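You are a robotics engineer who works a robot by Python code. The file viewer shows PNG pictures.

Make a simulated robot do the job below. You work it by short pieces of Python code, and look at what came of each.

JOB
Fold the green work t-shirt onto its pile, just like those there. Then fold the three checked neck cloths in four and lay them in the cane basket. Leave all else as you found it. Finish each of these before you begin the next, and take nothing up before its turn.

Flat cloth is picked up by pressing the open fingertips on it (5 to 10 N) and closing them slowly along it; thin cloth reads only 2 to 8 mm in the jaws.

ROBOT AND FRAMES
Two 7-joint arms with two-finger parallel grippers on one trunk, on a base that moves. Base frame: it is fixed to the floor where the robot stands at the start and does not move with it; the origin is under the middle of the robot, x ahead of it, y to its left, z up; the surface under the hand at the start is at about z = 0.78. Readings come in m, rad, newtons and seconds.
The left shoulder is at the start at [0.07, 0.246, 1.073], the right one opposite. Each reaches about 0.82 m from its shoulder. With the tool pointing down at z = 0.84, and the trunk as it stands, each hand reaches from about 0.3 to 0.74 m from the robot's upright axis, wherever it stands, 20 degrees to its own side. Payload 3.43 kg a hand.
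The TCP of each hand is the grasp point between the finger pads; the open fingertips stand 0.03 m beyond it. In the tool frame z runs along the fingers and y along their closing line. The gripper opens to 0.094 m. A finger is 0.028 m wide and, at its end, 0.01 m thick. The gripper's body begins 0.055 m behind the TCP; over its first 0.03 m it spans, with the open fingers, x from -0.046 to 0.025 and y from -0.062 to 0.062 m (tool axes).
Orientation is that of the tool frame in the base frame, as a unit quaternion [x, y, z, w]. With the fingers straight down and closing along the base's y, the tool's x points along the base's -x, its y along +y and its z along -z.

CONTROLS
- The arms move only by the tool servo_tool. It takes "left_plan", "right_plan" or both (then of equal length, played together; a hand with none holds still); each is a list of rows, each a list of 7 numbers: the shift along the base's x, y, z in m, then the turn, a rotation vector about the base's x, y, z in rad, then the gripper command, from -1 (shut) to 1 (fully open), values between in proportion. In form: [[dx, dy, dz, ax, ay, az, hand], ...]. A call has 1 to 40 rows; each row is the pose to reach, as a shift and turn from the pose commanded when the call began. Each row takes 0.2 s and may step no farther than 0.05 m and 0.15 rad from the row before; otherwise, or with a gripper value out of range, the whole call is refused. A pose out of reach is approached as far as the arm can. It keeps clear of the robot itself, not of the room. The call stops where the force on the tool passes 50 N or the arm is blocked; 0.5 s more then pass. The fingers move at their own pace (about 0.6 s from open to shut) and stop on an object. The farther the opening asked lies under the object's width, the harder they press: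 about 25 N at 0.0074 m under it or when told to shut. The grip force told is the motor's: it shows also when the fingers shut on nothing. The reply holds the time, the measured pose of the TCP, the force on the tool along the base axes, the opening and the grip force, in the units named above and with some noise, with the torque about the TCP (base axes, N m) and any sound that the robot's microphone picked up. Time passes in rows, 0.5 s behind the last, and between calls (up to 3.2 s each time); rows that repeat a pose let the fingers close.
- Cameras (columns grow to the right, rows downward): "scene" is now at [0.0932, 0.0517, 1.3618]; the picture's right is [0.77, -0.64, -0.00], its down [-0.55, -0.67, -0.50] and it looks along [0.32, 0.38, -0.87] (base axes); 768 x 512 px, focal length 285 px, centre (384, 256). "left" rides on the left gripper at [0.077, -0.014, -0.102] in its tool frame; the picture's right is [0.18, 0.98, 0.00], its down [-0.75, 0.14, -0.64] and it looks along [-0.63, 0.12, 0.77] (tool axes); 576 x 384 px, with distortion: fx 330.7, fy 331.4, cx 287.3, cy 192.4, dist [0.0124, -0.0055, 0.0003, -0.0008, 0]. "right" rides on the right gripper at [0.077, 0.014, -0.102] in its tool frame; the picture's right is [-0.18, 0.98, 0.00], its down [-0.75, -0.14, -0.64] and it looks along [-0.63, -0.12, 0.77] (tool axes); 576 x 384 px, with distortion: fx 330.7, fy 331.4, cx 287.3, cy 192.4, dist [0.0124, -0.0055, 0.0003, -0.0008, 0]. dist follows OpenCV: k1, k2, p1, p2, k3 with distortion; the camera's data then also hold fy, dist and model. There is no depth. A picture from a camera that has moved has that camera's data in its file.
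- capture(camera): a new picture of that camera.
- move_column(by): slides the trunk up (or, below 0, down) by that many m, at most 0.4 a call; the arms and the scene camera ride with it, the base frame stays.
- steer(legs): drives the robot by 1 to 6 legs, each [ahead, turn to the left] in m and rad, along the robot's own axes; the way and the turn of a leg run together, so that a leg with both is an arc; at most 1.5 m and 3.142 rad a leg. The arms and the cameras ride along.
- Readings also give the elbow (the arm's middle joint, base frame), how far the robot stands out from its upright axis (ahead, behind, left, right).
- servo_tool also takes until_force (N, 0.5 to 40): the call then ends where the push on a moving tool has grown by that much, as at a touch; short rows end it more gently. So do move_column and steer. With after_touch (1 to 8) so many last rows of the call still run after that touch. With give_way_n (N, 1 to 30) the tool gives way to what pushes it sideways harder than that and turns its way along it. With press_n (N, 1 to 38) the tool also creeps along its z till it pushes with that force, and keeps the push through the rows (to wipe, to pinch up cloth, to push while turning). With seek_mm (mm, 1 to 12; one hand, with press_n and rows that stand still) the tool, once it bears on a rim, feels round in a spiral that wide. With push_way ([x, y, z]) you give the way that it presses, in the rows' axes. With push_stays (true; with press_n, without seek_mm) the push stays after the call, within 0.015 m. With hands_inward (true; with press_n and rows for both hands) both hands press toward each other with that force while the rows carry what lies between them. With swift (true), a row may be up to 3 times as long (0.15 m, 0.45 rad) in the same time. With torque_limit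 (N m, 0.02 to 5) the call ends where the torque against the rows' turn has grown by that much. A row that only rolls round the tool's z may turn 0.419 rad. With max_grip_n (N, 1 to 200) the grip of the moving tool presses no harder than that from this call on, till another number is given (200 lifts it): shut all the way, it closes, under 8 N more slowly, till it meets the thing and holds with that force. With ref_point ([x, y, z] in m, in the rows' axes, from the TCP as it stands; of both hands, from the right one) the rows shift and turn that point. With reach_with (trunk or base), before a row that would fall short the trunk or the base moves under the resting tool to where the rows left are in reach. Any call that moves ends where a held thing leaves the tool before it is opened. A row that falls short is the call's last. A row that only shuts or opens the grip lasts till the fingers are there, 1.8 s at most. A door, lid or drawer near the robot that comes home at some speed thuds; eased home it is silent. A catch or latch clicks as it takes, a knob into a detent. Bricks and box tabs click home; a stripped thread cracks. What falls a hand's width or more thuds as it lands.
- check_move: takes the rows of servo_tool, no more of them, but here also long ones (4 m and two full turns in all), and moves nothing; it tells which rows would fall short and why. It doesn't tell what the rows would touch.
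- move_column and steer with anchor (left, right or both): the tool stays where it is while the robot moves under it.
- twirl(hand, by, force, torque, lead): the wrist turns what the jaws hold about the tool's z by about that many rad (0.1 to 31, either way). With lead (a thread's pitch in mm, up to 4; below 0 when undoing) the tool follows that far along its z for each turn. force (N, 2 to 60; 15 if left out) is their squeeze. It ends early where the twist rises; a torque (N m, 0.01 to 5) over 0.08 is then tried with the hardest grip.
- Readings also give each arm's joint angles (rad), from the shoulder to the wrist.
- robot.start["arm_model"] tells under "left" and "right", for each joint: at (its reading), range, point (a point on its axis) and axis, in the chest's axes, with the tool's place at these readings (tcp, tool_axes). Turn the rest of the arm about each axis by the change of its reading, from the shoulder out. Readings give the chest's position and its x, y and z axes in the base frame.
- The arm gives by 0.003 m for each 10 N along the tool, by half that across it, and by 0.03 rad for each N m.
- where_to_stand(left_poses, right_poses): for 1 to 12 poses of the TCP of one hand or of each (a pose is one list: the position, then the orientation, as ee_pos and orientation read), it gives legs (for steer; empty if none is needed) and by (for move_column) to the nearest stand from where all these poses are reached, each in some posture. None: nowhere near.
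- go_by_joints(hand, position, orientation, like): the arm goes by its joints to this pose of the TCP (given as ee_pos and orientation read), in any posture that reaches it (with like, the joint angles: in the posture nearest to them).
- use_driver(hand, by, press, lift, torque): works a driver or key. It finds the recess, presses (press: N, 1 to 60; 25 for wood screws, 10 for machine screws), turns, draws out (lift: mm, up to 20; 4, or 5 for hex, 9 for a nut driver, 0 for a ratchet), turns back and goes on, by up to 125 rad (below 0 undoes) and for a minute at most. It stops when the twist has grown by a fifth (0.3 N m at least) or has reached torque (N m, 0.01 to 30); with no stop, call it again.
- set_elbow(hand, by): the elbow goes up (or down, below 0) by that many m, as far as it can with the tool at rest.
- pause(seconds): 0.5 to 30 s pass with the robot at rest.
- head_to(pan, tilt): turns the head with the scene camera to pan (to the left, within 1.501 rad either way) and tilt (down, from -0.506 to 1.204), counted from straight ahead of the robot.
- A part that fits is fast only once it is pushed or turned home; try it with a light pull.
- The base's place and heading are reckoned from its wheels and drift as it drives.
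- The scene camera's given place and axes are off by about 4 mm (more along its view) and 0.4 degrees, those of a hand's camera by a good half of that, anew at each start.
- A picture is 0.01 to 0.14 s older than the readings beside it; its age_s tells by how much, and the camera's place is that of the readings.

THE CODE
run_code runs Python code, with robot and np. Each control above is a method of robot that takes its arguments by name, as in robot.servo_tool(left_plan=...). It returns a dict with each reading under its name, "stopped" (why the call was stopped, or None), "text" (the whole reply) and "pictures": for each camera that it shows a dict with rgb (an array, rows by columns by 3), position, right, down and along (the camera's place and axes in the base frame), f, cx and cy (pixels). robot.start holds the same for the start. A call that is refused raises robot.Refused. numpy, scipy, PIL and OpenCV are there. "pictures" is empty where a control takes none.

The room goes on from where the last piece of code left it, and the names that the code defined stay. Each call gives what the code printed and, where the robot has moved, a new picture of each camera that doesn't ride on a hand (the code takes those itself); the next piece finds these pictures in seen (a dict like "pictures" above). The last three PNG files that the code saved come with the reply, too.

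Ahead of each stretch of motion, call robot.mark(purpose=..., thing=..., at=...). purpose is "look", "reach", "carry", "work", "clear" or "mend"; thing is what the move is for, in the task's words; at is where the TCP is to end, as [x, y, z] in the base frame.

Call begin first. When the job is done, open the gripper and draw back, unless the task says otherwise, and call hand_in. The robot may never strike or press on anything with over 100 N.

Request:
begin()

```text
The code runs in /workdir/runs/start0.
t: 0.0
left_ee_pos: [0.3958, 0.4335, 1.0074]
left_orientation: [-0.001, 1.0, 0.0, 0.0]
left_wrist_force: [0.0, 0.0, 0.0]
left_wrist_torque: [0.0, 0.0, 0.0]
left_grip_width: 0.094
left_grasp_force: 0.1
left_joint angles: [2.737, -0.25, -0.761, 1.979, 0.871, -1.269, -0.585]
left_elbow: [0.202, 0.194, 1.327]
right_ee_pos: [0.353, 0.0656, 0.9926]
right_orientation: [0.0, 1.0, 0.0, 0.0]
right_wrist_force: [0.0, 0.0, 0.0]
right_wrist_torque: [0.0, 0.0, 0.0]
right_grip_width: 0.094
right_grasp_force: 0.0
right_joint angles: [2.267, 0.134, 1.286, 1.81, 1.778, 1.531, -2.114]
right_elbow: [0.298, -0.257, 1.253]
trunk travel left (down, up): [-0.653, 0.187]
robot x, y, heading: [-0.0027, -0.0025, -0.002]
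stands out: [0.45, 0.27, 0.5, 0.32]
chest position: [0.0002, 0.0001, 1.0788]
chest axes: [[1.0, 0.0, -0.0002], [0.0, 1.0, -0.0001], [0.0002, 0.0001, 1.0]]
head pan, tilt: [0.876, 1.049]
at 0 s; pictures: scene
```

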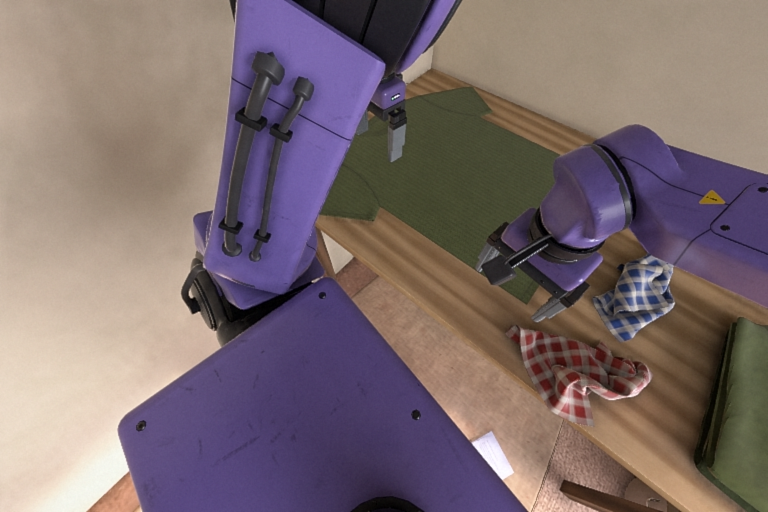

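```python
from PIL import Image
import json
print({k:(v if k not in('pictures','arm_model','text') else '...') for k,v in robot.start.items()})
print(robot.start['arm_model'])
def save(p,name,scale=1):
    im=Image.fromarray(p['rgb'])
    if scale!=1: im=im.resize((int(im.width*scale),int(im.height*scale)),Image.LANCZOS)
    im.save(name)
for c in ['left','right']:
    r=robot.capture(camera=c)
    p=r['pictures'][c]
    print({k:v for k,v in p.items() if k!='rgb'})
    save(p,c+'.png',1.5)
```

```text
{'stopped': None, 'text': '...', 't': 0.0, 'left_ee_pos': [0.3958, 0.4335, 1.0074], 'left_orientation': [-0.001, 1.0, 0.0, 0.0], 'left_wrist_force': [0.0, 0.0, 0.0], 'left_wrist_torque': [0.0, 0.0, 0.0], 'left_grip_width': 0.094, 'left_grasp_force': 0.1, 'left_joint angles': [2.737, -0.25, -0.761, 1.979, 0.871, -1.269, -0.585], 'left_elbow': [0.202, 0.194, 1.327], 'right_ee_pos': [0.353, 0.0656, 0.9926], 'right_orientation': [0.0, 1.0, 0.0, 0.0], 'right_wrist_force': [0.0, 0.0, 0.0], 'right_wrist_torque': [0.0, 0.0, 0.0], 'right_grip_width': 0.094, 'right_grasp_force': 0.0, 'right_joint angles': [2.267, 0.134, 1.286, 1.81, 1.778, 1.531, -2.114], 'right_elbow': [0.298, -0.257, 1.253], 'trunk travel left (down, up)': [-0.653, 0.187], 'robot x, y, heading': [-0.0027, -0.0025, -0.002], 'stands out': [0.45, 0.27, 0.5, 0.32], 'chest position': [0.0002, 0.0001, 1.0788], 'chest axes': [[1.0, 0.0, -0.0002], [0.0, 1.0, -0.0001], [0.0002, 0.0001, 1.0]], 'head pan, tilt': [0.876, 1.049], 'pictures': '...', 'arm_model': '...'}
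{'left': {'at': [2.73633, -0.25045, -0.76009, 1.9799, 0.87092, -1.26885, -0.58451], 'range': [[-1.15192, 2.96706], [-0.40143, 2.56563], [-2.56563, 2.56563], [0.03491, 2.51327], [-2.86234, 2.86234], [-2.86234, 2.86234], [-3.00197, 3.00197]], 'point': [[0.0698, 0.177, -0.0055], [0.0698, 0.2462, -0.0055], [0.103, 0.2247, 0.0718], [0.2022, 0.1942, 0.2485], [0.277, 0.2715, 0.2206], [0.3954, 0.4332, 0.1132], [0.3955, 0.4332, 0.0582]], 'axis': [[0.0, -1.0, -0.0001], [-0.919, 0.0, 0.3942], [-0.3819, 0.2479, -0.8904], [-0.5624, 0.7021, 0.4367], [-0.5209, -0.711, 0.4723], [0.4785, -0.722, 0.4998], [-0.0006, -0.0008, 1.0]], 'slides': [False, False, False, False, False, False, False], 'tcp': [0.3955, 0.4334, -0.0768], 'tool_axes': [[-1.0, -0.0013, -0.0006], [-0.0013, 1.0, 0.0008], [0.0006, 0.0008, -1.0]]}, 'right': {'at': [2.26718, 0.13491, 1.28578, 1.81043, 1.77849, 1.53048, -2.11307], 'range': [[-1.15192, 2.96706], [-0.40143, 2.56563], [-2.56563, 2.56563], [0.03491, 2.51327], [-2.86234, 2.86234], [-2.86234, 2.86234], [-3.00197, 3.00197]], 'point': [[0.0698, -0.1771, -0.0055], [0.0698, -0.2464, -0.0055], [0.1358, -0.258, 0.0497], [0.2982, -0.2571, 0.1746], [0.3318, -0.152, 0.162], [0.3525, 0.0654, 0.0984], [0.3526, 0.0654, 0.0434]], 'axis': [[0.0, -1.0, -0.0001], [0.6416, 0.0, -0.7671], [0.7601, -0.1345, 0.6357], [-0.5867, 0.2785, 0.7604], [0.091, 0.9557, -0.2799], [-0.7411, 0.4472, -0.5008], [0.0011, 0.0004, -1.0]], 'slides': [False, False, False, False, False, False, False], 'tcp': [0.3527, 0.0655, -0.0916], 'tool_axes': [[-1.0, 0.0002, -0.0011], [0.0002, 1.0, 0.0004], [0.0011, 0.0004, -1.0]]}}
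{'position': array([0.3187, 0.4198, 1.1093]), 'right': array([-0.1855,  0.9827,  0.0012]), 'down': array([0.7536, 0.1415, 0.642 ]), 'along': array([ 0.6306,  0.1199, -0.7668]), 'f': 330.7, 'cx': 287.3, 'cy': 192.4, 'fy': 331.4, 'dist': array([ 0.0124, -0.0055,  0.0003, -0.0008,  0.    ]), 'model': 'radial', 'age_s': 0.088}
{'position': array([0.2768, 0.0807, 1.0956]), 'right': array([1.843e-01, 9.829e-01, 8.000e-04]), 'down': array([ 0.7534, -0.1418,  0.6422]), 'along': array([ 0.6312, -0.1177, -0.7666]), 'f': 330.7, 'cx': 287.3, 'cy': 192.4, 'fy': 331.4, 'dist': array([ 0.0124, -0.0055,  0.0003, -0.0008,  0.    ]), 'model': 'radial', 'age_s': 0.09}
at 0 s; pictures: left.png, right.png
```

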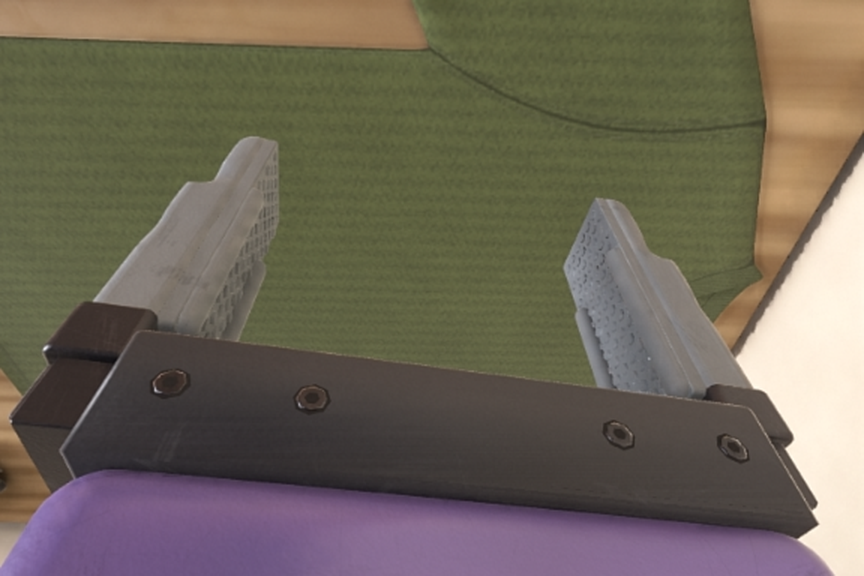

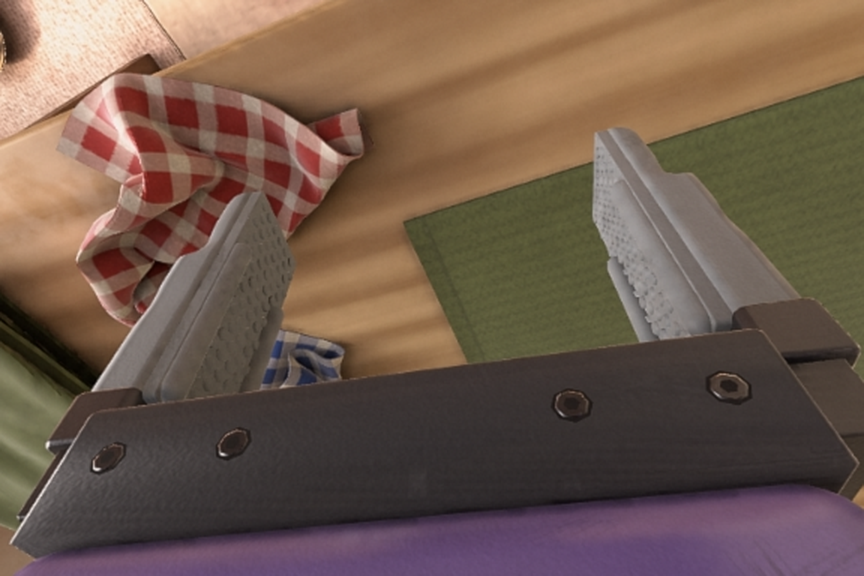

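```python
import cv2
P0=robot.start['pictures']['scene']
print({k:v for k,v in P0.items() if k!='rgb'})
robot.mark(purpose='look',thing='pile, neck cloths and cane basket',at=[0.353,0.0656,0.9926])
r=robot.head_to(pan=-0.45,tilt=0.8)
print(r['text'])
P1=robot.capture(camera='scene')['pictures']['scene']
save(P1,'s1.png',2)
```

```text
{'position': array([0.0932, 0.0517, 1.3618]), 'right': array([ 7.686e-01, -6.397e-01, -1.000e-04]), 'down': array([-0.5546, -0.6662, -0.4986]), 'along': array([ 0.3189,  0.3833, -0.8668]), 'f': 284.6, 'cx': 384.0, 'cy': 256.0, 'age_s': 0.09}
t: 1.9
left_ee_pos: [0.396, 0.4336, 1.0074]
left_orientation: [-0.001, 1.0, 0.0, 0.0]
left_wrist_force: [-0.1, 0.0, -0.2]
left_wrist_torque: [0.0, -0.01, 0.0]
left_grip_width: 0.094
left_grasp_force: 0.0
left_joint angles: [2.737, -0.25, -0.759, 1.979, 0.871, -1.269, -0.583]
left_elbow: [0.202, 0.194, 1.327]
right_ee_pos: [0.3532, 0.0657, 0.9927]
right_orientation: [0.0, 1.0, 0.0, 0.0]
right_wrist_force: [-0.1, 0.1, 0.0]
right_wrist_torque: [-0.01, -0.01, 0.0]
right_grip_width: 0.094
right_grasp_force: 0.0
right_joint angles: [2.267, 0.134, 1.286, 1.81, 1.778, 1.531, -2.114]
right_elbow: [0.298, -0.257, 1.253]
trunk travel left (down, up): [-0.653, 0.187]
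robot x, y, heading: [-0.0027, -0.0025, -0.002]
stands out: [0.45, 0.27, 0.5, 0.32]
chest position: [0.0001, 0.0001, 1.0788]
chest axes: [[1.0, 0.0, -0.0001], [0.0, 1.0, -0.0001], [0.0001, 0.0001, 1.0]]
head pan, tilt: [-0.452, 0.799]
at 2 s; pictures: scene, s1.png
```

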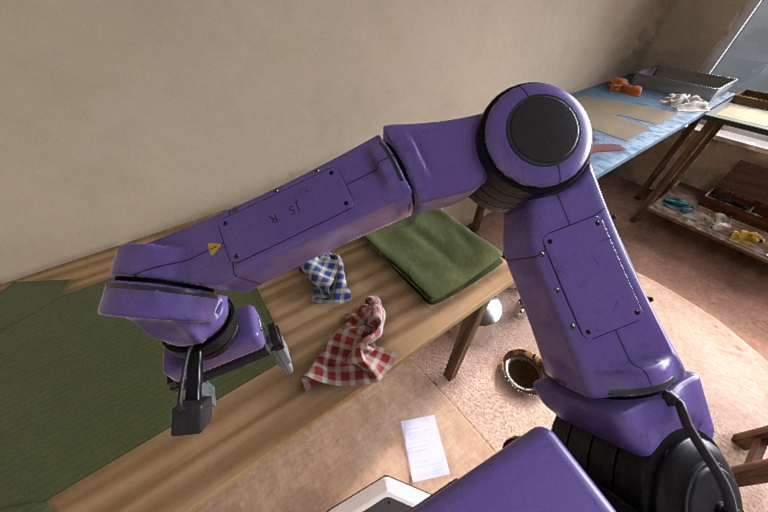

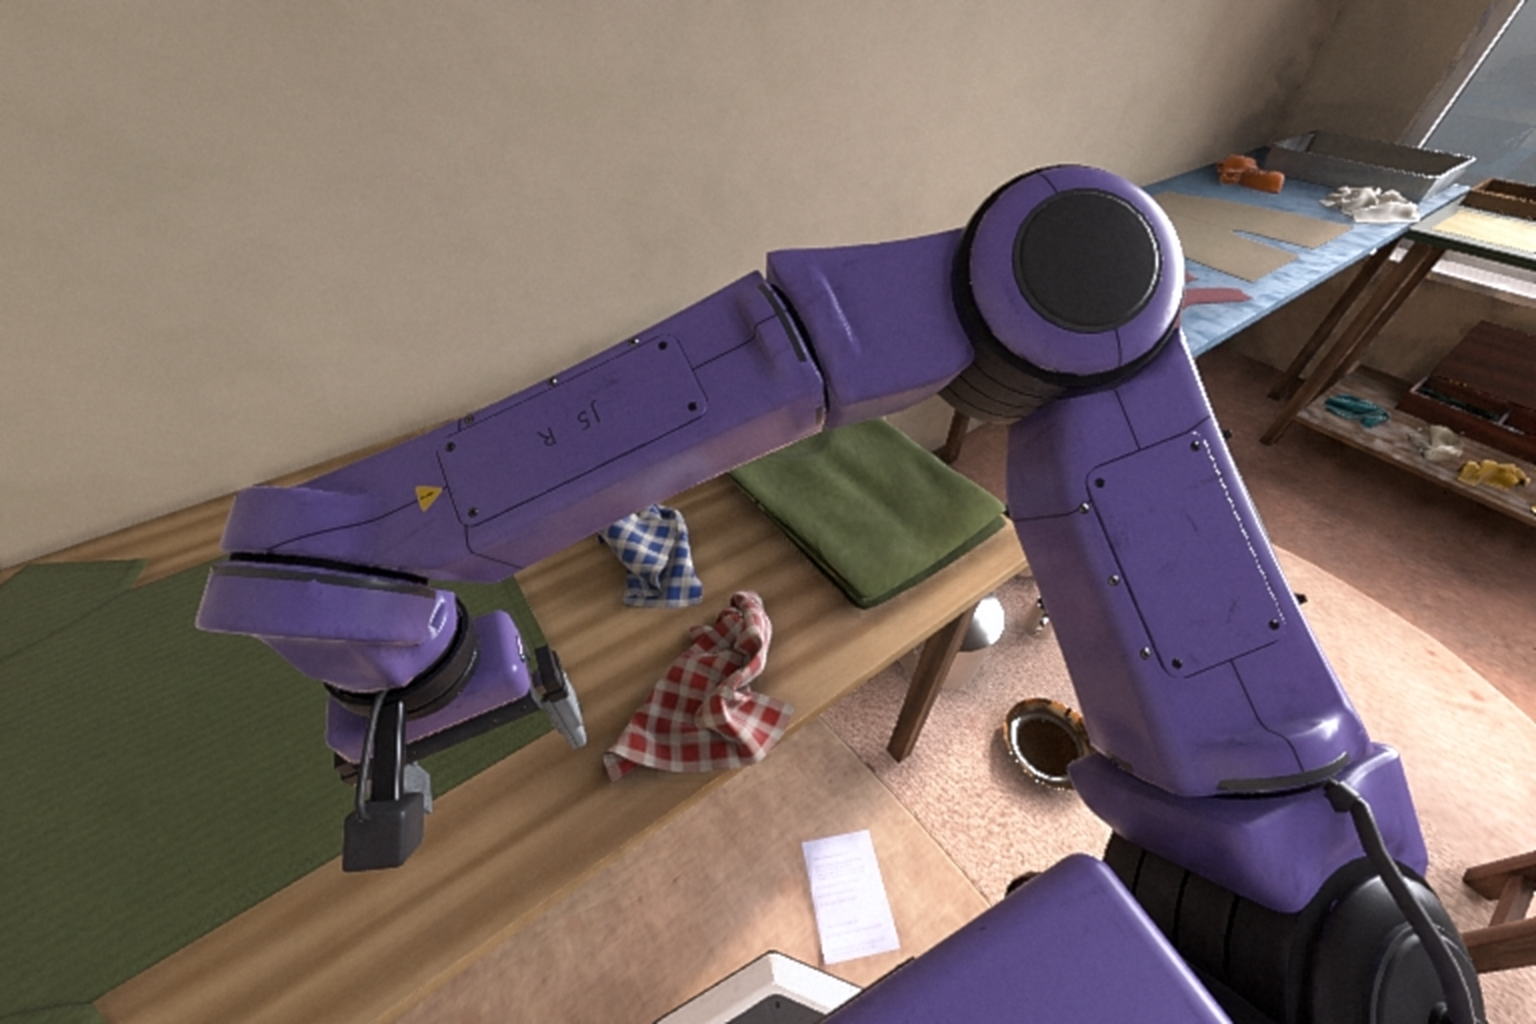

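```python
from PIL import ImageDraw
ZT=0.78
def proj(p,X):
    X=np.asarray(X,float)
    d=X-np.asarray(p['position'])
    z=d@np.asarray(p['along']); x=d@np.asarray(p['right'])/z; y=d@np.asarray(p['down'])/z
    fx=p['f']; fy=p.get('fy',fx)
    if 'dist' in p and p['dist'] is not None:
        k1,k2,p1,p2,k3=p['dist']; r2=x*x+y*y
        r2c=np.minimum(r2,2.0)
        k=1+k1*r2c+k2*r2c**2+k3*r2c**3
        x,y=x*k+2*p1*x*y+p2*(r2+2*x*x), y*k+p1*(r2+2*y*y)+2*p2*x*y
    u=fx*x+p['cx']; v=fy*y+p['cy']
    u=np.where(z>0.01,u,-1e4); v=np.where(z>0.01,v,-1e4)
    return u,v
def ray(p,u,v):
    fx=p['f']; fy=p.get('fy',fx)
    if 'dist' in p and p['dist'] is not None:
        K=np.array([[fx,0,p['cx']],[0,fy,p['cy']],[0,0,1]])
        x,y=cv2.undistortPoints(np.array([[[u,v]]],float),K,np.array(p['dist'],float))[0,0]
    else:
        x=(u-p['cx'])/fx; y=(v-p['cy'])/fy
    d=np.asarray(p['along'])+x*np.asarray(p['right'])+y*np.asarray(p['down'])
    return d/np.linalg.norm(d)
def back(p,u,v,z=None):
    z=ZT if z is None else z
    d=ray(p,u,v); o=np.asarray(p['position'])
    return o+d*(z-o[2])/d[2]
def tri(obs):
    A=np.zeros((3,3));b=np.zeros(3)
    for p,u,v in obs:
        d=ray(p,u,v);M=np.eye(3)-np.outer(d,d);A+=M;b+=M@np.asarray(p['position'])
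    X=np.linalg.solve(A,b)
    return X,[float(np.linalg.norm(np.cross(X-np.asarray(p['position']),ray(p,u,v)))) for p,u,v in obs]
def top(p,name=None,x=(0.2,1.0),y=(-0.8,0.9),z=None,s=900,grid=0.1,pts=None,gain=1.0):
    # image: up=+x, left=+y
    z=ZT if z is None else z
    W=int((y[1]-y[0])*s);H=int((x[1]-x[0])*s)
    Y,X=np.meshgrid(y[1]-(np.arange(W)+.5)/s,x[1]-(np.arange(H)+.5)/s)
    u,v=proj(p,np.stack([X,Y,np.full_like(X,z)],-1))
    im=cv2.remap(p['rgb'],(u-0.5).astype(np.float32),(v-0.5).astype(np.float32),cv2.INTER_CUBIC)
    if gain!=1: im=np.clip(im.astype(float)*gain,0,255).astype(np.uint8)
    raw=im.copy()
    I=Image.fromarray(im);D=ImageDraw.Draw(I,'RGBA')
    if grid:
        for gx in np.arange(np.ceil(x[0]/grid-1e-6)*grid,x[1],grid):
            r=(x[1]-gx)*s;D.line([(0,r),(W,r)],fill=(0,255,255,70));D.text((2,r-11),'%.2f'%gx,fill=(255,255,0,255))
        for gy in np.arange(np.ceil(y[0]/grid-1e-6)*grid,y[1],grid):
            c=(y[1]-gy)*s;D.line([(c,0),(c,H)],fill=(0,255,255,70));D.text((c+2,2),'%.2f'%gy,fill=(255,255,0,255))
    if pts is not None:
        for q in pts:
            c=(y[1]-q[1])*s;r=(x[1]-q[0])*s;D.ellipse([c-3,r-3,c+3,r+3],outline=(255,0,255,255),width=2)
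    if name:I.save(name)
    return raw
top(P0,'t0.png');top(P1,'t1.png');
```

```text
at 2 s; pictures: t0.png, t1.png
```

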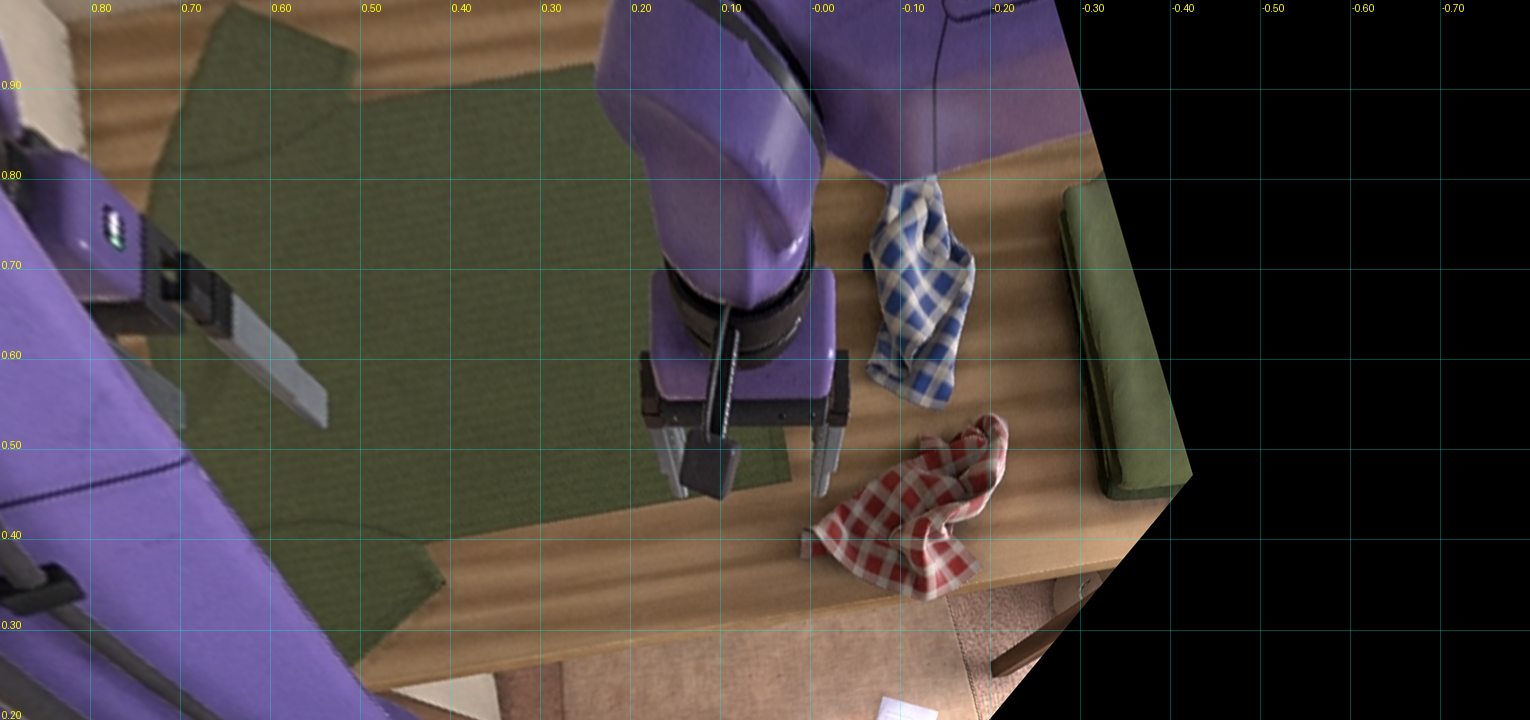

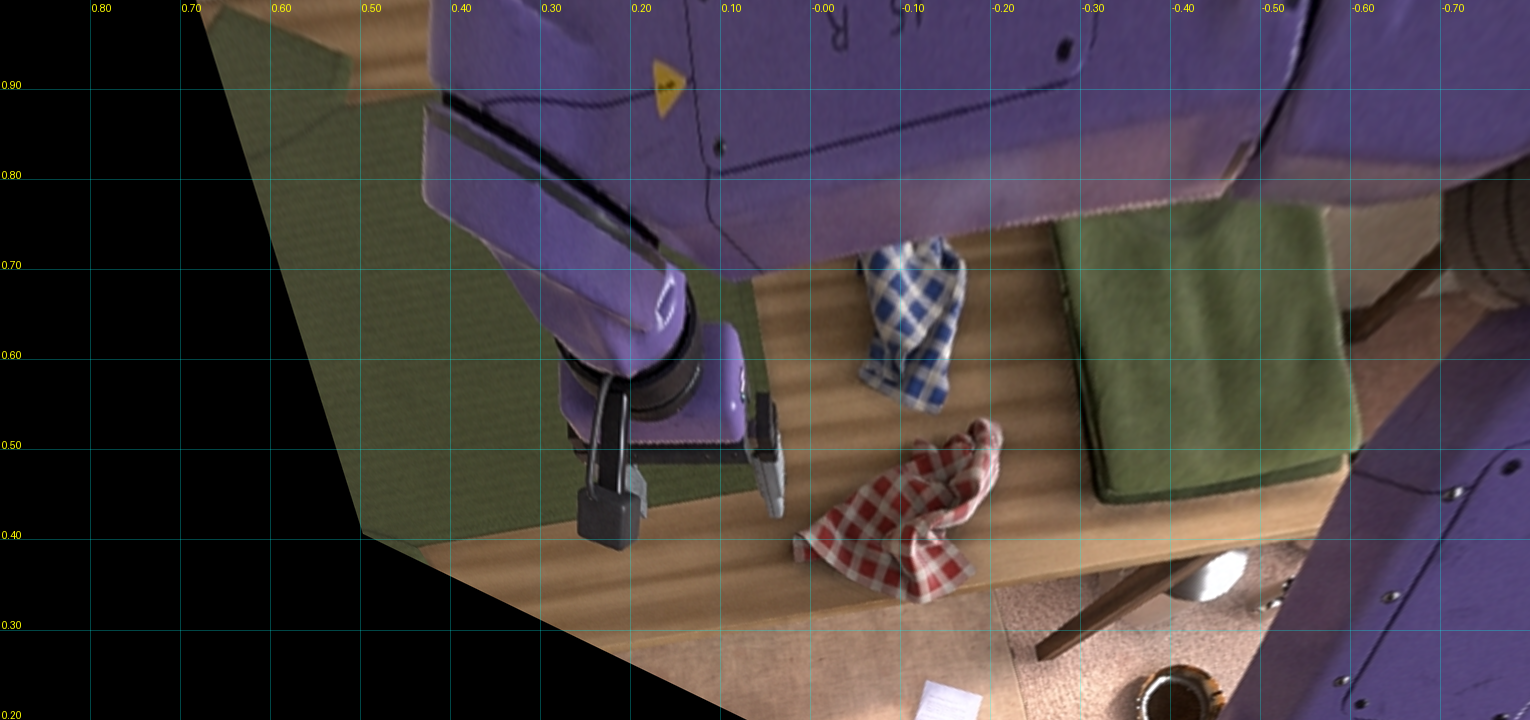

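```python
def crop(p,box,name,scale=4,gamma=1.0):
    a=p['rgb']
    if gamma!=1: a=(255*(a/255.)**gamma).astype(np.uint8)
    im=Image.fromarray(a).crop(box); im=im.resize((int(im.width*scale),int(im.height*scale)),Image.BICUBIC); im.save(name)
crop(P1,(350,195,520,315),'c1.png',8,0.7)
crop(P0,(660,300,768,512),'c0.png',5,0.7)
print(P1['position'])
```

```text
[ 0.1235 -0.0354  1.3804]
at 2 s; pictures: c1.png, c0.png
```

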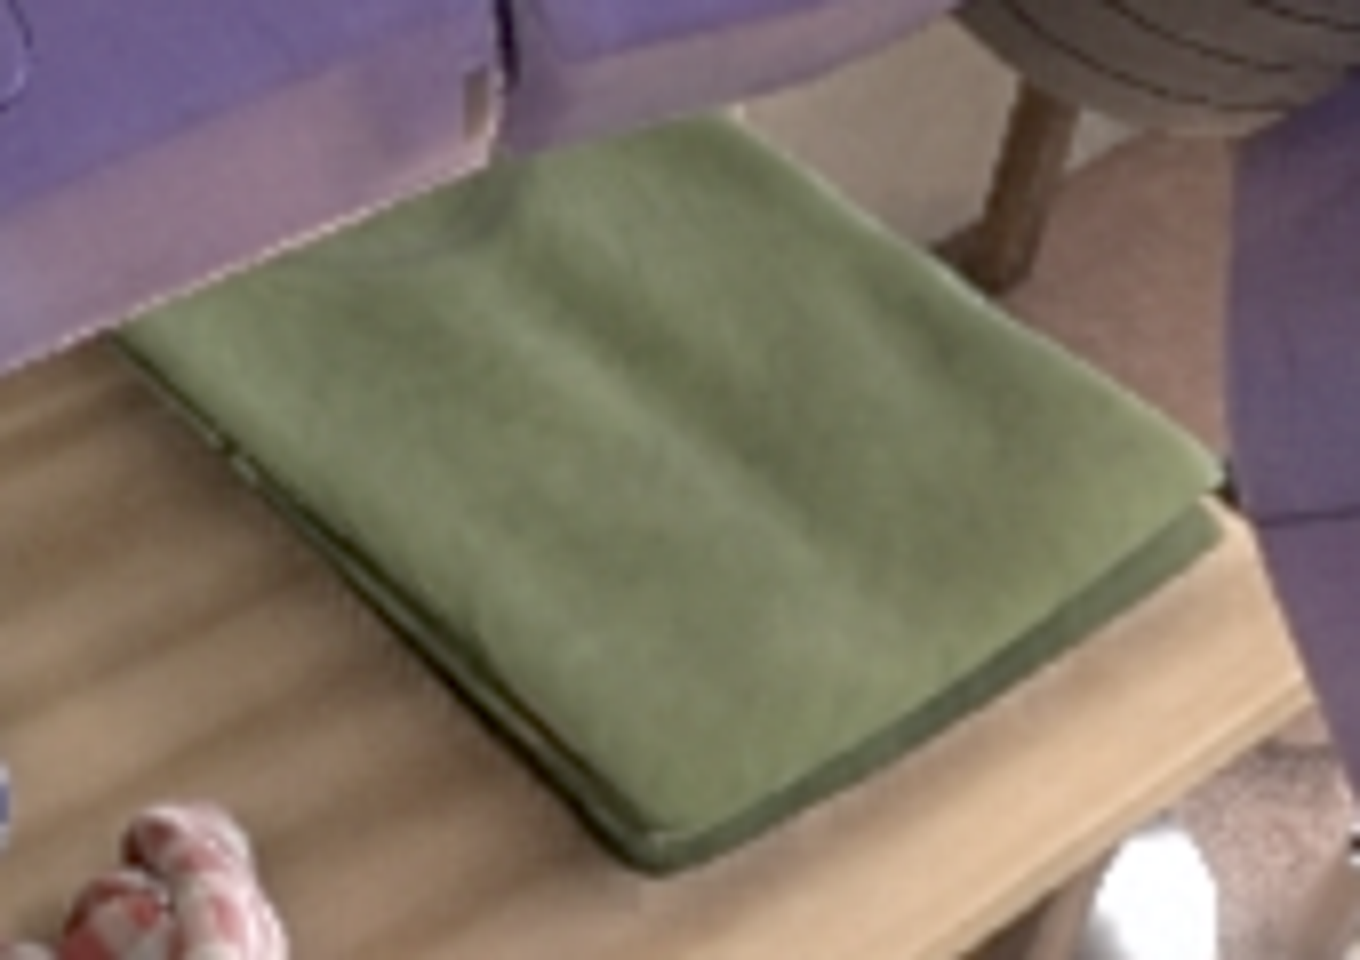

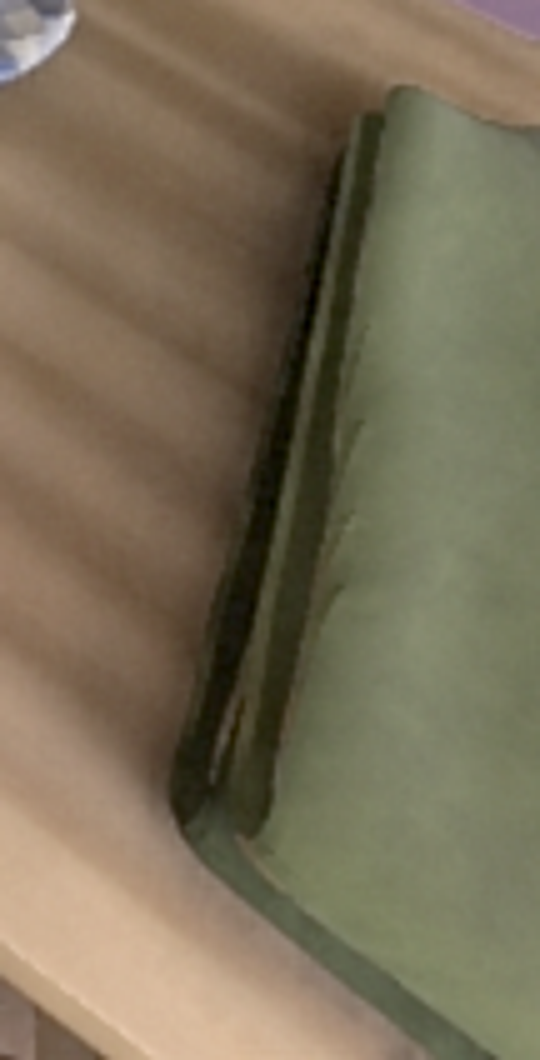

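```python
from scipy.spatial.transform import Rotation as R
from scipy.optimize import least_squares
AM=robot.start['arm_model']
def fk(h,q):
    m=AM[h];T=np.eye(4);pts=[]
    for i in range(7):
        a=np.array(m['axis'][i]);a=a/np.linalg.norm(a);p=np.array(m['point'][i])
        pts.append((T@np.r_[p,1])[:3])
        Rm=R.from_rotvec(a*(q[i]-m['at'][i])).as_matrix()
        M=np.eye(4);M[:3,:3]=Rm;M[:3,3]=p-Rm@p
        T=T@M
    pos=(T@np.r_[m['tcp'],1])[:3]
    Rt=T[:3,:3]@np.array(m['tool_axes']).T
    return pos,Rt,np.array(pts)
def ik(h,pos,Rt,q0,elbow=None,w=0.02):
    rg=np.array(AM[h]['range'])
    def f(q):
        p,Rr,pts=fk(h,q)
        e=[(p-pos)*10,R.from_matrix(Rr@Rt.T).as_rotvec()*2,(q-q0)*0.002]
        if elbow is not None:e.append((pts[3]-elbow)*w*10)
        return np.concatenate(e)
    s=least_squares(f,np.clip(q0,rg[:,0]+0.021,rg[:,1]-0.021),bounds=(rg[:,0]+0.02,rg[:,1]-0.02))
    p,Rr,pts=fk(h,s.x)
    return s.x,np.linalg.norm(p-pos),np.linalg.norm(R.from_matrix(Rr@Rt.T).as_rotvec()),pts
DOWN=R.from_quat([0,1,0,0])
for h in['left','right']:
    print(fk(h,robot.start[h+'_joint angles']))
qR=np.array(robot.start['right_joint angles'])
for tgt in [(0.33,-0.36,0.96),(0.25,-0.45,0.98)]:
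  for el in [(0.0,-0.5,0.0),(0.1,-0.3,0.25),(0.1,-0.5,-0.1)]:
    q,e,ea,pts=ik('right',np.array(tgt)-[0,0,1.083],DOWN.as_matrix(),qR,np.array(el))
    print(tgt,el,q.round(2),round(e,4),round(ea,3),(pts[3]+[0,0,1.083]).round(3))
r=robot.check_move(right_plan=[[-0.02,-0.42,-0.03,0,0,0,1]])
print(r['text'])
```

```text
(array([ 0.39566821,  0.43378418, -0.07627733]), array([[-0.99999794, -0.00136893,  0.00207512],
       [-0.00136708,  0.99999959,  0.00112761],
       [-0.00207562,  0.00112555, -0.99999771]]), array([[ 0.0698    ,  0.177     , -0.0055    ],
       [ 0.0698    ,  0.2462    , -0.0055    ],
       [ 0.10295201,  0.22473786,  0.07183111],
       [ 0.20202382,  0.19434749,  0.2486219 ],
       [ 0.27682032,  0.27170423,  0.22087017],
       [ 0.39528792,  0.4335219 ,  0.11372224],
       [ 0.39546908,  0.43353996,  0.05872245]]))
(array([ 0.35260771,  0.06566877, -0.0916846 ]), array([[-9.99999148e-01, -1.11767050e-03,  1.30507577e-03],
       [-1.11836498e-03,  9.99999456e-01, -1.93598631e-04],
       [-1.30493839e-03, -1.95277207e-04, -9.99999815e-01]]), array([[ 0.0698    , -0.1771    , -0.0055    ],
       [ 0.0698    , -0.2464    , -0.0055    ],
       [ 0.13581801, -0.2579217 ,  0.04969487],
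       [ 0.29823597, -0.25683359,  0.17457001],
       [ 0.33178187, -0.1517185 ,  0.16195172],
       [ 0.3523688 ,  0.0656816 ,  0.09831538],
       [ 0.35248008,  0.06564897,  0.04331541]]))
(0.33, -0.36, 0.96) (0.0, -0.5, 0.0) [ 2.95  1.48  0.4   2.34  1.    2.15 -2.98] 0.0378 0.131 [ 0.104 -0.534  1.11 ]
(0.33, -0.36, 0.96) (0.1, -0.3, 0.25) [ 2.95  1.47  0.4   2.34  1.    2.15 -2.98] 0.0378 0.131 [ 0.104 -0.534  1.111]
(0.33, -0.36, 0.96) (0.1, -0.5, -0.1) [ 2.95  1.48  0.4   2.34  1.    2.15 -2.98] 0.0378 0.131 [ 0.104 -0.534  1.11 ]
(0.25, -0.45, 0.98) (0.0, -0.5, 0.0) [ 2.95  1.41  0.35  2.38  0.85  2.39 -2.98] 0.1272 0.379 [ 0.108 -0.531  1.128]
(0.25, -0.45, 0.98) (0.1, -0.3, 0.25) [ 2.95  1.41  0.35  2.38  0.85  2.39 -2.98] 0.1271 0.379 [ 0.108 -0.53   1.128]
(0.25, -0.45, 0.98) (0.1, -0.5, -0.1) [ 2.95  1.41  0.35  2.38  0.85  2.39 -2.98] 0.1272 0.379 [ 0.108 -0.531  1.128]
right hand would fall short: row 1 (row 1: joint 1, 7 at its end (1 is at the shoulder); short by 0.053 m and 0.0 rad; the last pose is in reach with the trunk moved by -0.05 m; with reach_with the robot looks for a place from which the rows are in reach)
at 2 s; pictures: scene
```

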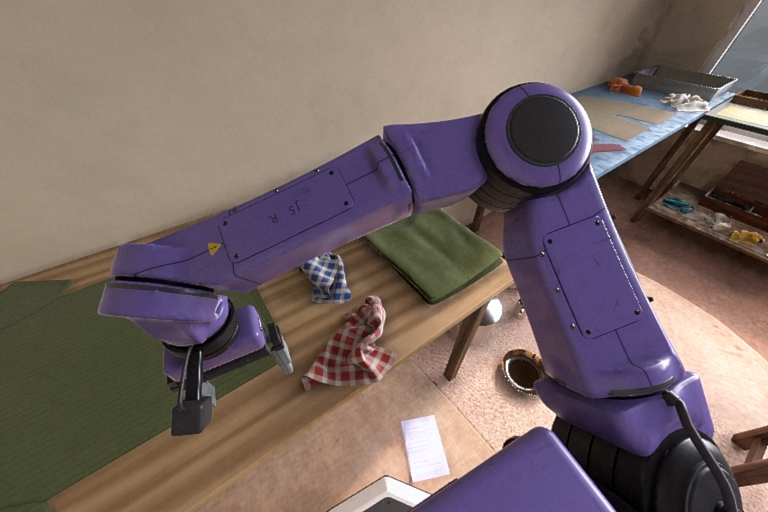

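```python
rng=np.random.default_rng(0)
def allik(h,pos,Rt,n=40,elbow=None):
    rg=np.array(AM[h]['range']);out=[]
    for i in range(n):
        q0=rg[:,0]+rng.random(7)*(rg[:,1]-rg[:,0])
        q,e,ea,pts=ik(h,pos,Rt,q0,elbow)
        if elbow is not None: q,e,ea,pts=ik(h,pos,Rt,q,None)
        if e<0.002 and ea<0.01 and not any(np.abs(q-o[0]).max()<0.3 for o in out): out.append((q,pts[3]))
    return out
import time;t=time.time()
for h,tgt in [('right',(0.45,-0.25,0.82)),('left',(0.45,0.25,0.82))]:
    print(h,tgt)
    sg=1 if h=='left' else -1
    for q,el in allik(h,np.array(tgt)-[0,0,1.083],DOWN.as_matrix(),25,np.array([0.15,0.5*sg,-0.1])):
        print(q.round(2),(el+[0,0,1.083]).round(2))
print(time.time()-t)
```

```text
right (0.45, -0.25, 0.82)
[0.57 0.86 2.54 2.01 0.14 2.42 2.98] [ 0.2  -0.45  0.92]
[ 0.87  1.03  2.17  2.01 -1.18 -2.08  1.56] [ 0.21 -0.48  0.98]
[ 0.89  1.04  2.15  2.01  0.57  2.06 -2.98] [ 0.21 -0.48  0.98]
[-1.13  2.14 -2.27  2.01 -1.09 -1.4   1.31] [ 0.24 -0.48  1.13]
[ 2.49 -0.2  -0.11  2.01 -2.84  0.61  2.61] [ 0.27 -0.19  1.29]
left (0.45, 0.25, 0.82)
[ 0.89  1.04  2.14  2.01  0.57  2.06 -2.98] [0.21 0.48 0.98]
[ 2.49 -0.2  -0.11  2.01 -2.84  0.61  2.61] [0.27 0.19 1.29]
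[ 0.85  1.03  2.19  2.01 -1.18 -2.09  1.56] [0.21 0.48 0.98]
[-1.13  2.14 -2.27  2.01 -1.09 -1.4   1.31] [0.24 0.48 1.14]
[0.57 0.85 2.54 2.01 0.14 2.42 2.98] [0.2  0.45 0.92]
4.037310600280762
at 2 s; pictures: none, as the robot has not moved
```

```python
a=back(P0,316,226);b=back(P0,700,492);print('front edge',a,b)
a1=back(P1,190,508);b1=back(P1,512,278);print(a1,b1)
print('wall/floor',back(P0,88,511,0),back(P0,130,472,0))
print('far-left corner',back(P0,432,69),'far edge',back(P0,590,139),back(P1,0,285),back(P1,220,212))
print('base corner',back(P1,387,476,0.25),back(P1,387,476,0.3))
PL=robot.capture(camera='left')['pictures']['left']
top(PL,'tl.png',x=(0.25,0.8),y=(0.2,0.9),s=1400,grid=0.05)
crop(P0,(280,30,560,260),'c0.png',5,0.8)
```

```text
front edge [0.23162129 0.4849817  0.78      ] [ 0.41691825 -0.34790653  0.78      ]
[0.2820241  0.22847873 0.78      ] [ 0.41990074 -0.56822546  0.78      ]
wall/floor [-0.92019406  0.5200447   0.        ] [-0.76861564  0.54233586  0.        ]
far-left corner [0.9703552  0.82117954 0.78      ] far edge [1.06292619 0.22235365 0.78      ] [0.99844037 0.68178597 0.78      ] [1.08616634 0.12830972 0.78      ]
base corner [ 0.23426242 -0.09982926  0.25      ] [ 0.22936316 -0.09697942  0.3       ]
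at 2 s; pictures: tl.png, c0.png
```

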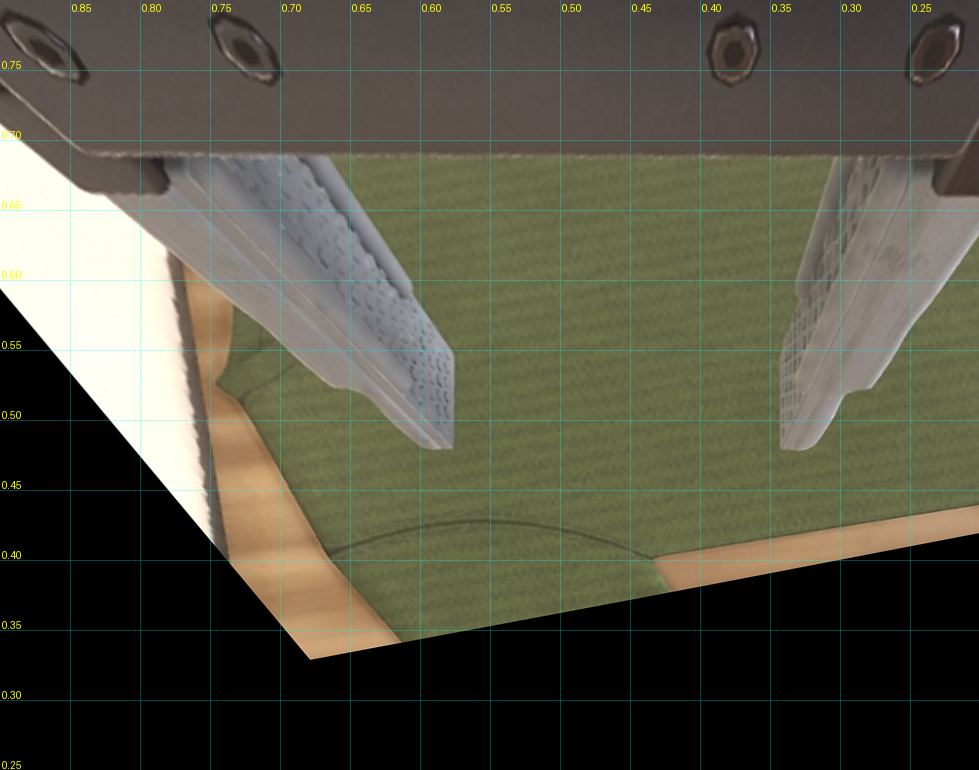

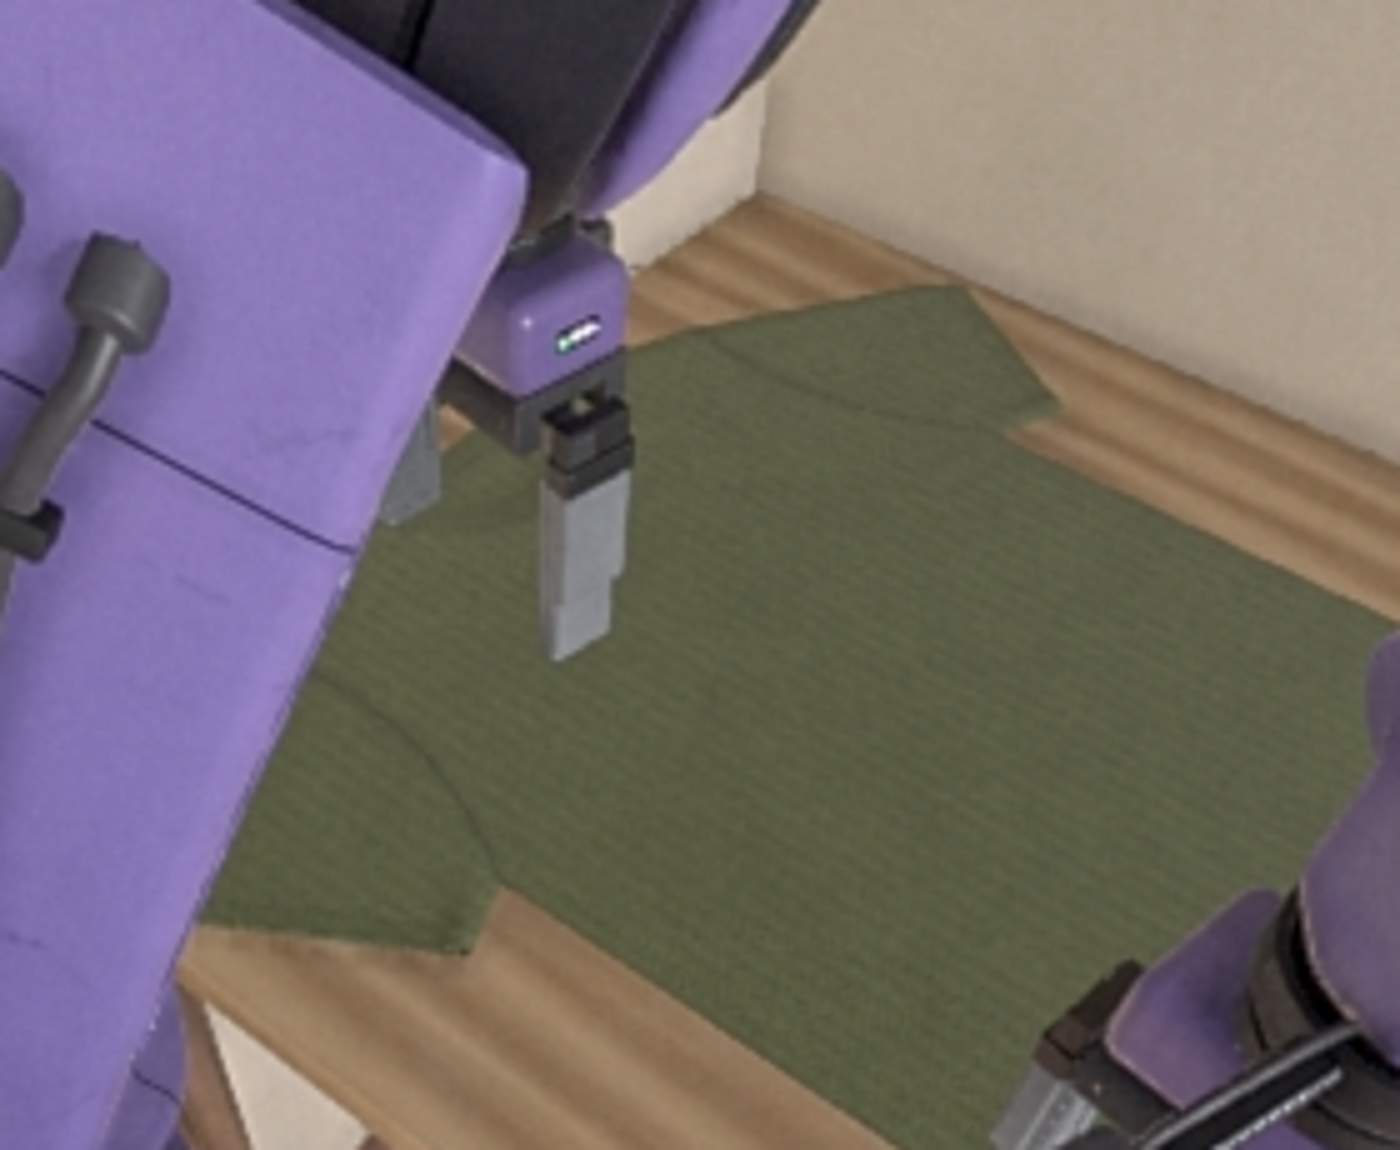

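```python
S=dict(robot.start)
def upd(r):
    global S
    if 'left_ee_pos' in r: S=r
    return r
upd(r) if 'left_ee_pos' in r else None
def ori(yaw,tilt=0.0,tdir=0.0):
    # yaw about z from nominal; tilt: fingers lean toward azimuth tdir
    ax=np.array([np.sin(tdir),-np.cos(tdir),0.0])
    return R.from_rotvec(ax*tilt)*R.from_rotvec([0,0,yaw])*DOWN
def cur(h): return np.array(S[h+'_ee_pos']),R.from_quat(S[h+'_orientation'])
def chk(h,way):
    p0,R0=cur(h);rows=[]
    for p,Rr in way: rows.append(list(np.array(p)-p0)+list((Rr*R0.inv()).as_rotvec())+[1])
    try: return robot.check_move(**{h+'_plan':rows})['text']
    except robot.Refused as e: return 'REFUSED '+str(e)
for yaw in(np.pi/2,-np.pi/2):
    o=ori(yaw)
    print('L',round(yaw,2),chk('left',[((0.38,0.47,0.87),o),((0.38,0.47,0.81),o),((0.30,0.47,0.9),o),((0.21,0.47,0.95),o),((0.4,0.47,0.97),o),((0.56,0.47,0.83),o),((0.66,0.45,0.81),o)]))
    print('R',round(yaw,2),chk('right',[((0.48,-0.03,0.87),o),((0.48,-0.03,0.81),o),((0.38,-0.03,0.86),o),((0.28,-0.03,0.9),o),((0.35,-0.03,0.9),o),((0.44,-0.03,0.83),o),((0.62,-0.03,0.81),o)]))
```

```text
L 1.57 every row is in reach
R 1.57 right hand would fall short: row 1, 2, 3, 4, 5, 6, 7 (row 1: joint 7 at its end (1 is at the shoulder); short by 0.099 m and 0.785 rad; another posture of the arm reaches the last pose; with reach_with the robot looks for a place from which the rows are in reach)
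L -1.57 every row is in reach
R -1.57 every row is in reach
at 2 s; pictures: scene
```

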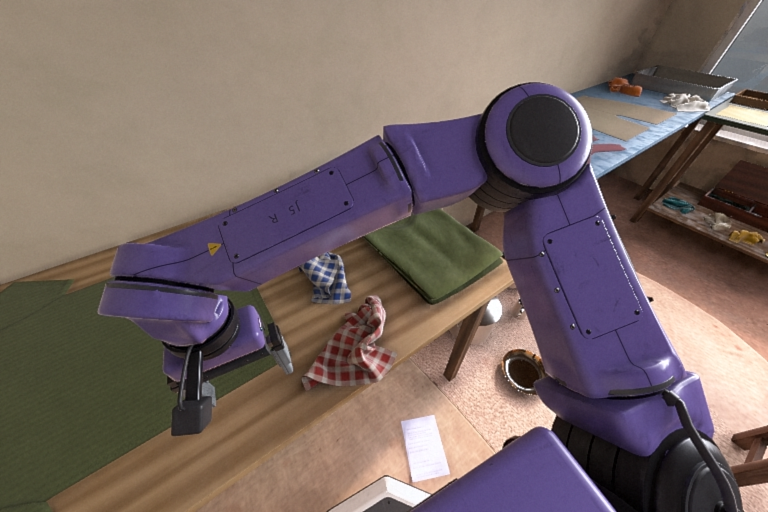

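```python
def brief(r):
    upd(r)
    print('t',r['t'],'stopped',r['stopped'])
    for h in('left','right'):
        print(' ',h,r[h+'_ee_pos'],r[h+'_orientation'],'F',r[h+'_wrist_force'],'w',r[h+'_grip_width'],'gf',r[h+'_grasp_force'],'q',np.round(r[h+'_joint angles'],2).tolist(),'el',r[h+'_elbow'])
    print('  base',r['robot x, y, heading'],'chest',r['chest position'],'out',r['stands out'])
    known=('t:','left_','right_','trunk travel','robot x','stands out','chest ','head pan')
    for l in r['text'].split('\n'):
        if not l.startswith(known): print('  >',l)
    return r
robot.mark(purpose='reach',thing='green work t-shirt',at=[0.32,0.49,1.0])
r=brief(robot.steer(legs=[[0,0.169]]))
r=brief(robot.head_to(pan=0.15,tilt=0.95))
P2=robot.capture(camera='scene')['pictures']['scene']
TH=0.167
def T2B(p):
    p=np.array(p,float);c,s=np.cos(TH),np.sin(TH);o=p.copy();o[...,0]=c*p[...,0]-s*p[...,1];o[...,1]=s*p[...,0]+c*p[...,1];return o
def B2T(p):
    p=np.array(p,float);c,s=np.cos(TH),np.sin(TH);o=p.copy();o[...,0]=c*p[...,0]+s*p[...,1];o[...,1]=-s*p[...,0]+c*p[...,1];return o
def tc(p):
    q=dict(p)
    for k in('position','right','down','along'):q[k]=B2T(p[k])
    return q
top(tc(P2),'t2.png',x=(0.15,1.2),y=(-0.8,0.8),s=900);
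```

```text
t 3.4 stopped None
  left [0.3168, 0.4942, 1.0073] [-0.085, 0.996, 0.0, 0.0] F [0.5, 0.2, 0.5] w 0.094 gf 0.1 q [2.74, -0.25, -0.76, 1.98, 0.87, -1.27, -0.58] el [0.166, 0.226, 1.327]
  right [0.3365, 0.1243, 0.9929] [-0.085, 0.996, 0.0, 0.0] F [-0.1, 0.2, -0.3] w 0.094 gf 0.0 q [2.27, 0.14, 1.29, 1.81, 1.78, 1.53, -2.11] el [0.337, -0.203, 1.253]
  base [-0.0008, -0.0023, 0.167] chest [-0.0001, 0.0006, 1.0788] out [0.45, 0.27, 0.5, 0.32]
t 4.8 stopped None
  left [0.317, 0.4938, 1.0075] [-0.085, 0.996, 0.0, 0.0] F [0.0, 0.3, 0.7] w 0.094 gf 0.1 q [2.74, -0.25, -0.76, 1.98, 0.87, -1.27, -0.58] el [0.166, 0.226, 1.327]
  right [0.3368, 0.1239, 0.9929] [-0.085, 0.996, 0.0, 0.0] F [0.0, 0.6, 0.0] w 0.094 gf 0.0 q [2.27, 0.14, 1.29, 1.81, 1.78, 1.53, -2.11] el [0.337, -0.203, 1.253]
  base [-0.0008, -0.0023, 0.167] chest [0.0001, 0.0001, 1.0788] out [0.45, 0.27, 0.5, 0.32]
at 5 s; pictures: scene, t2.png
```

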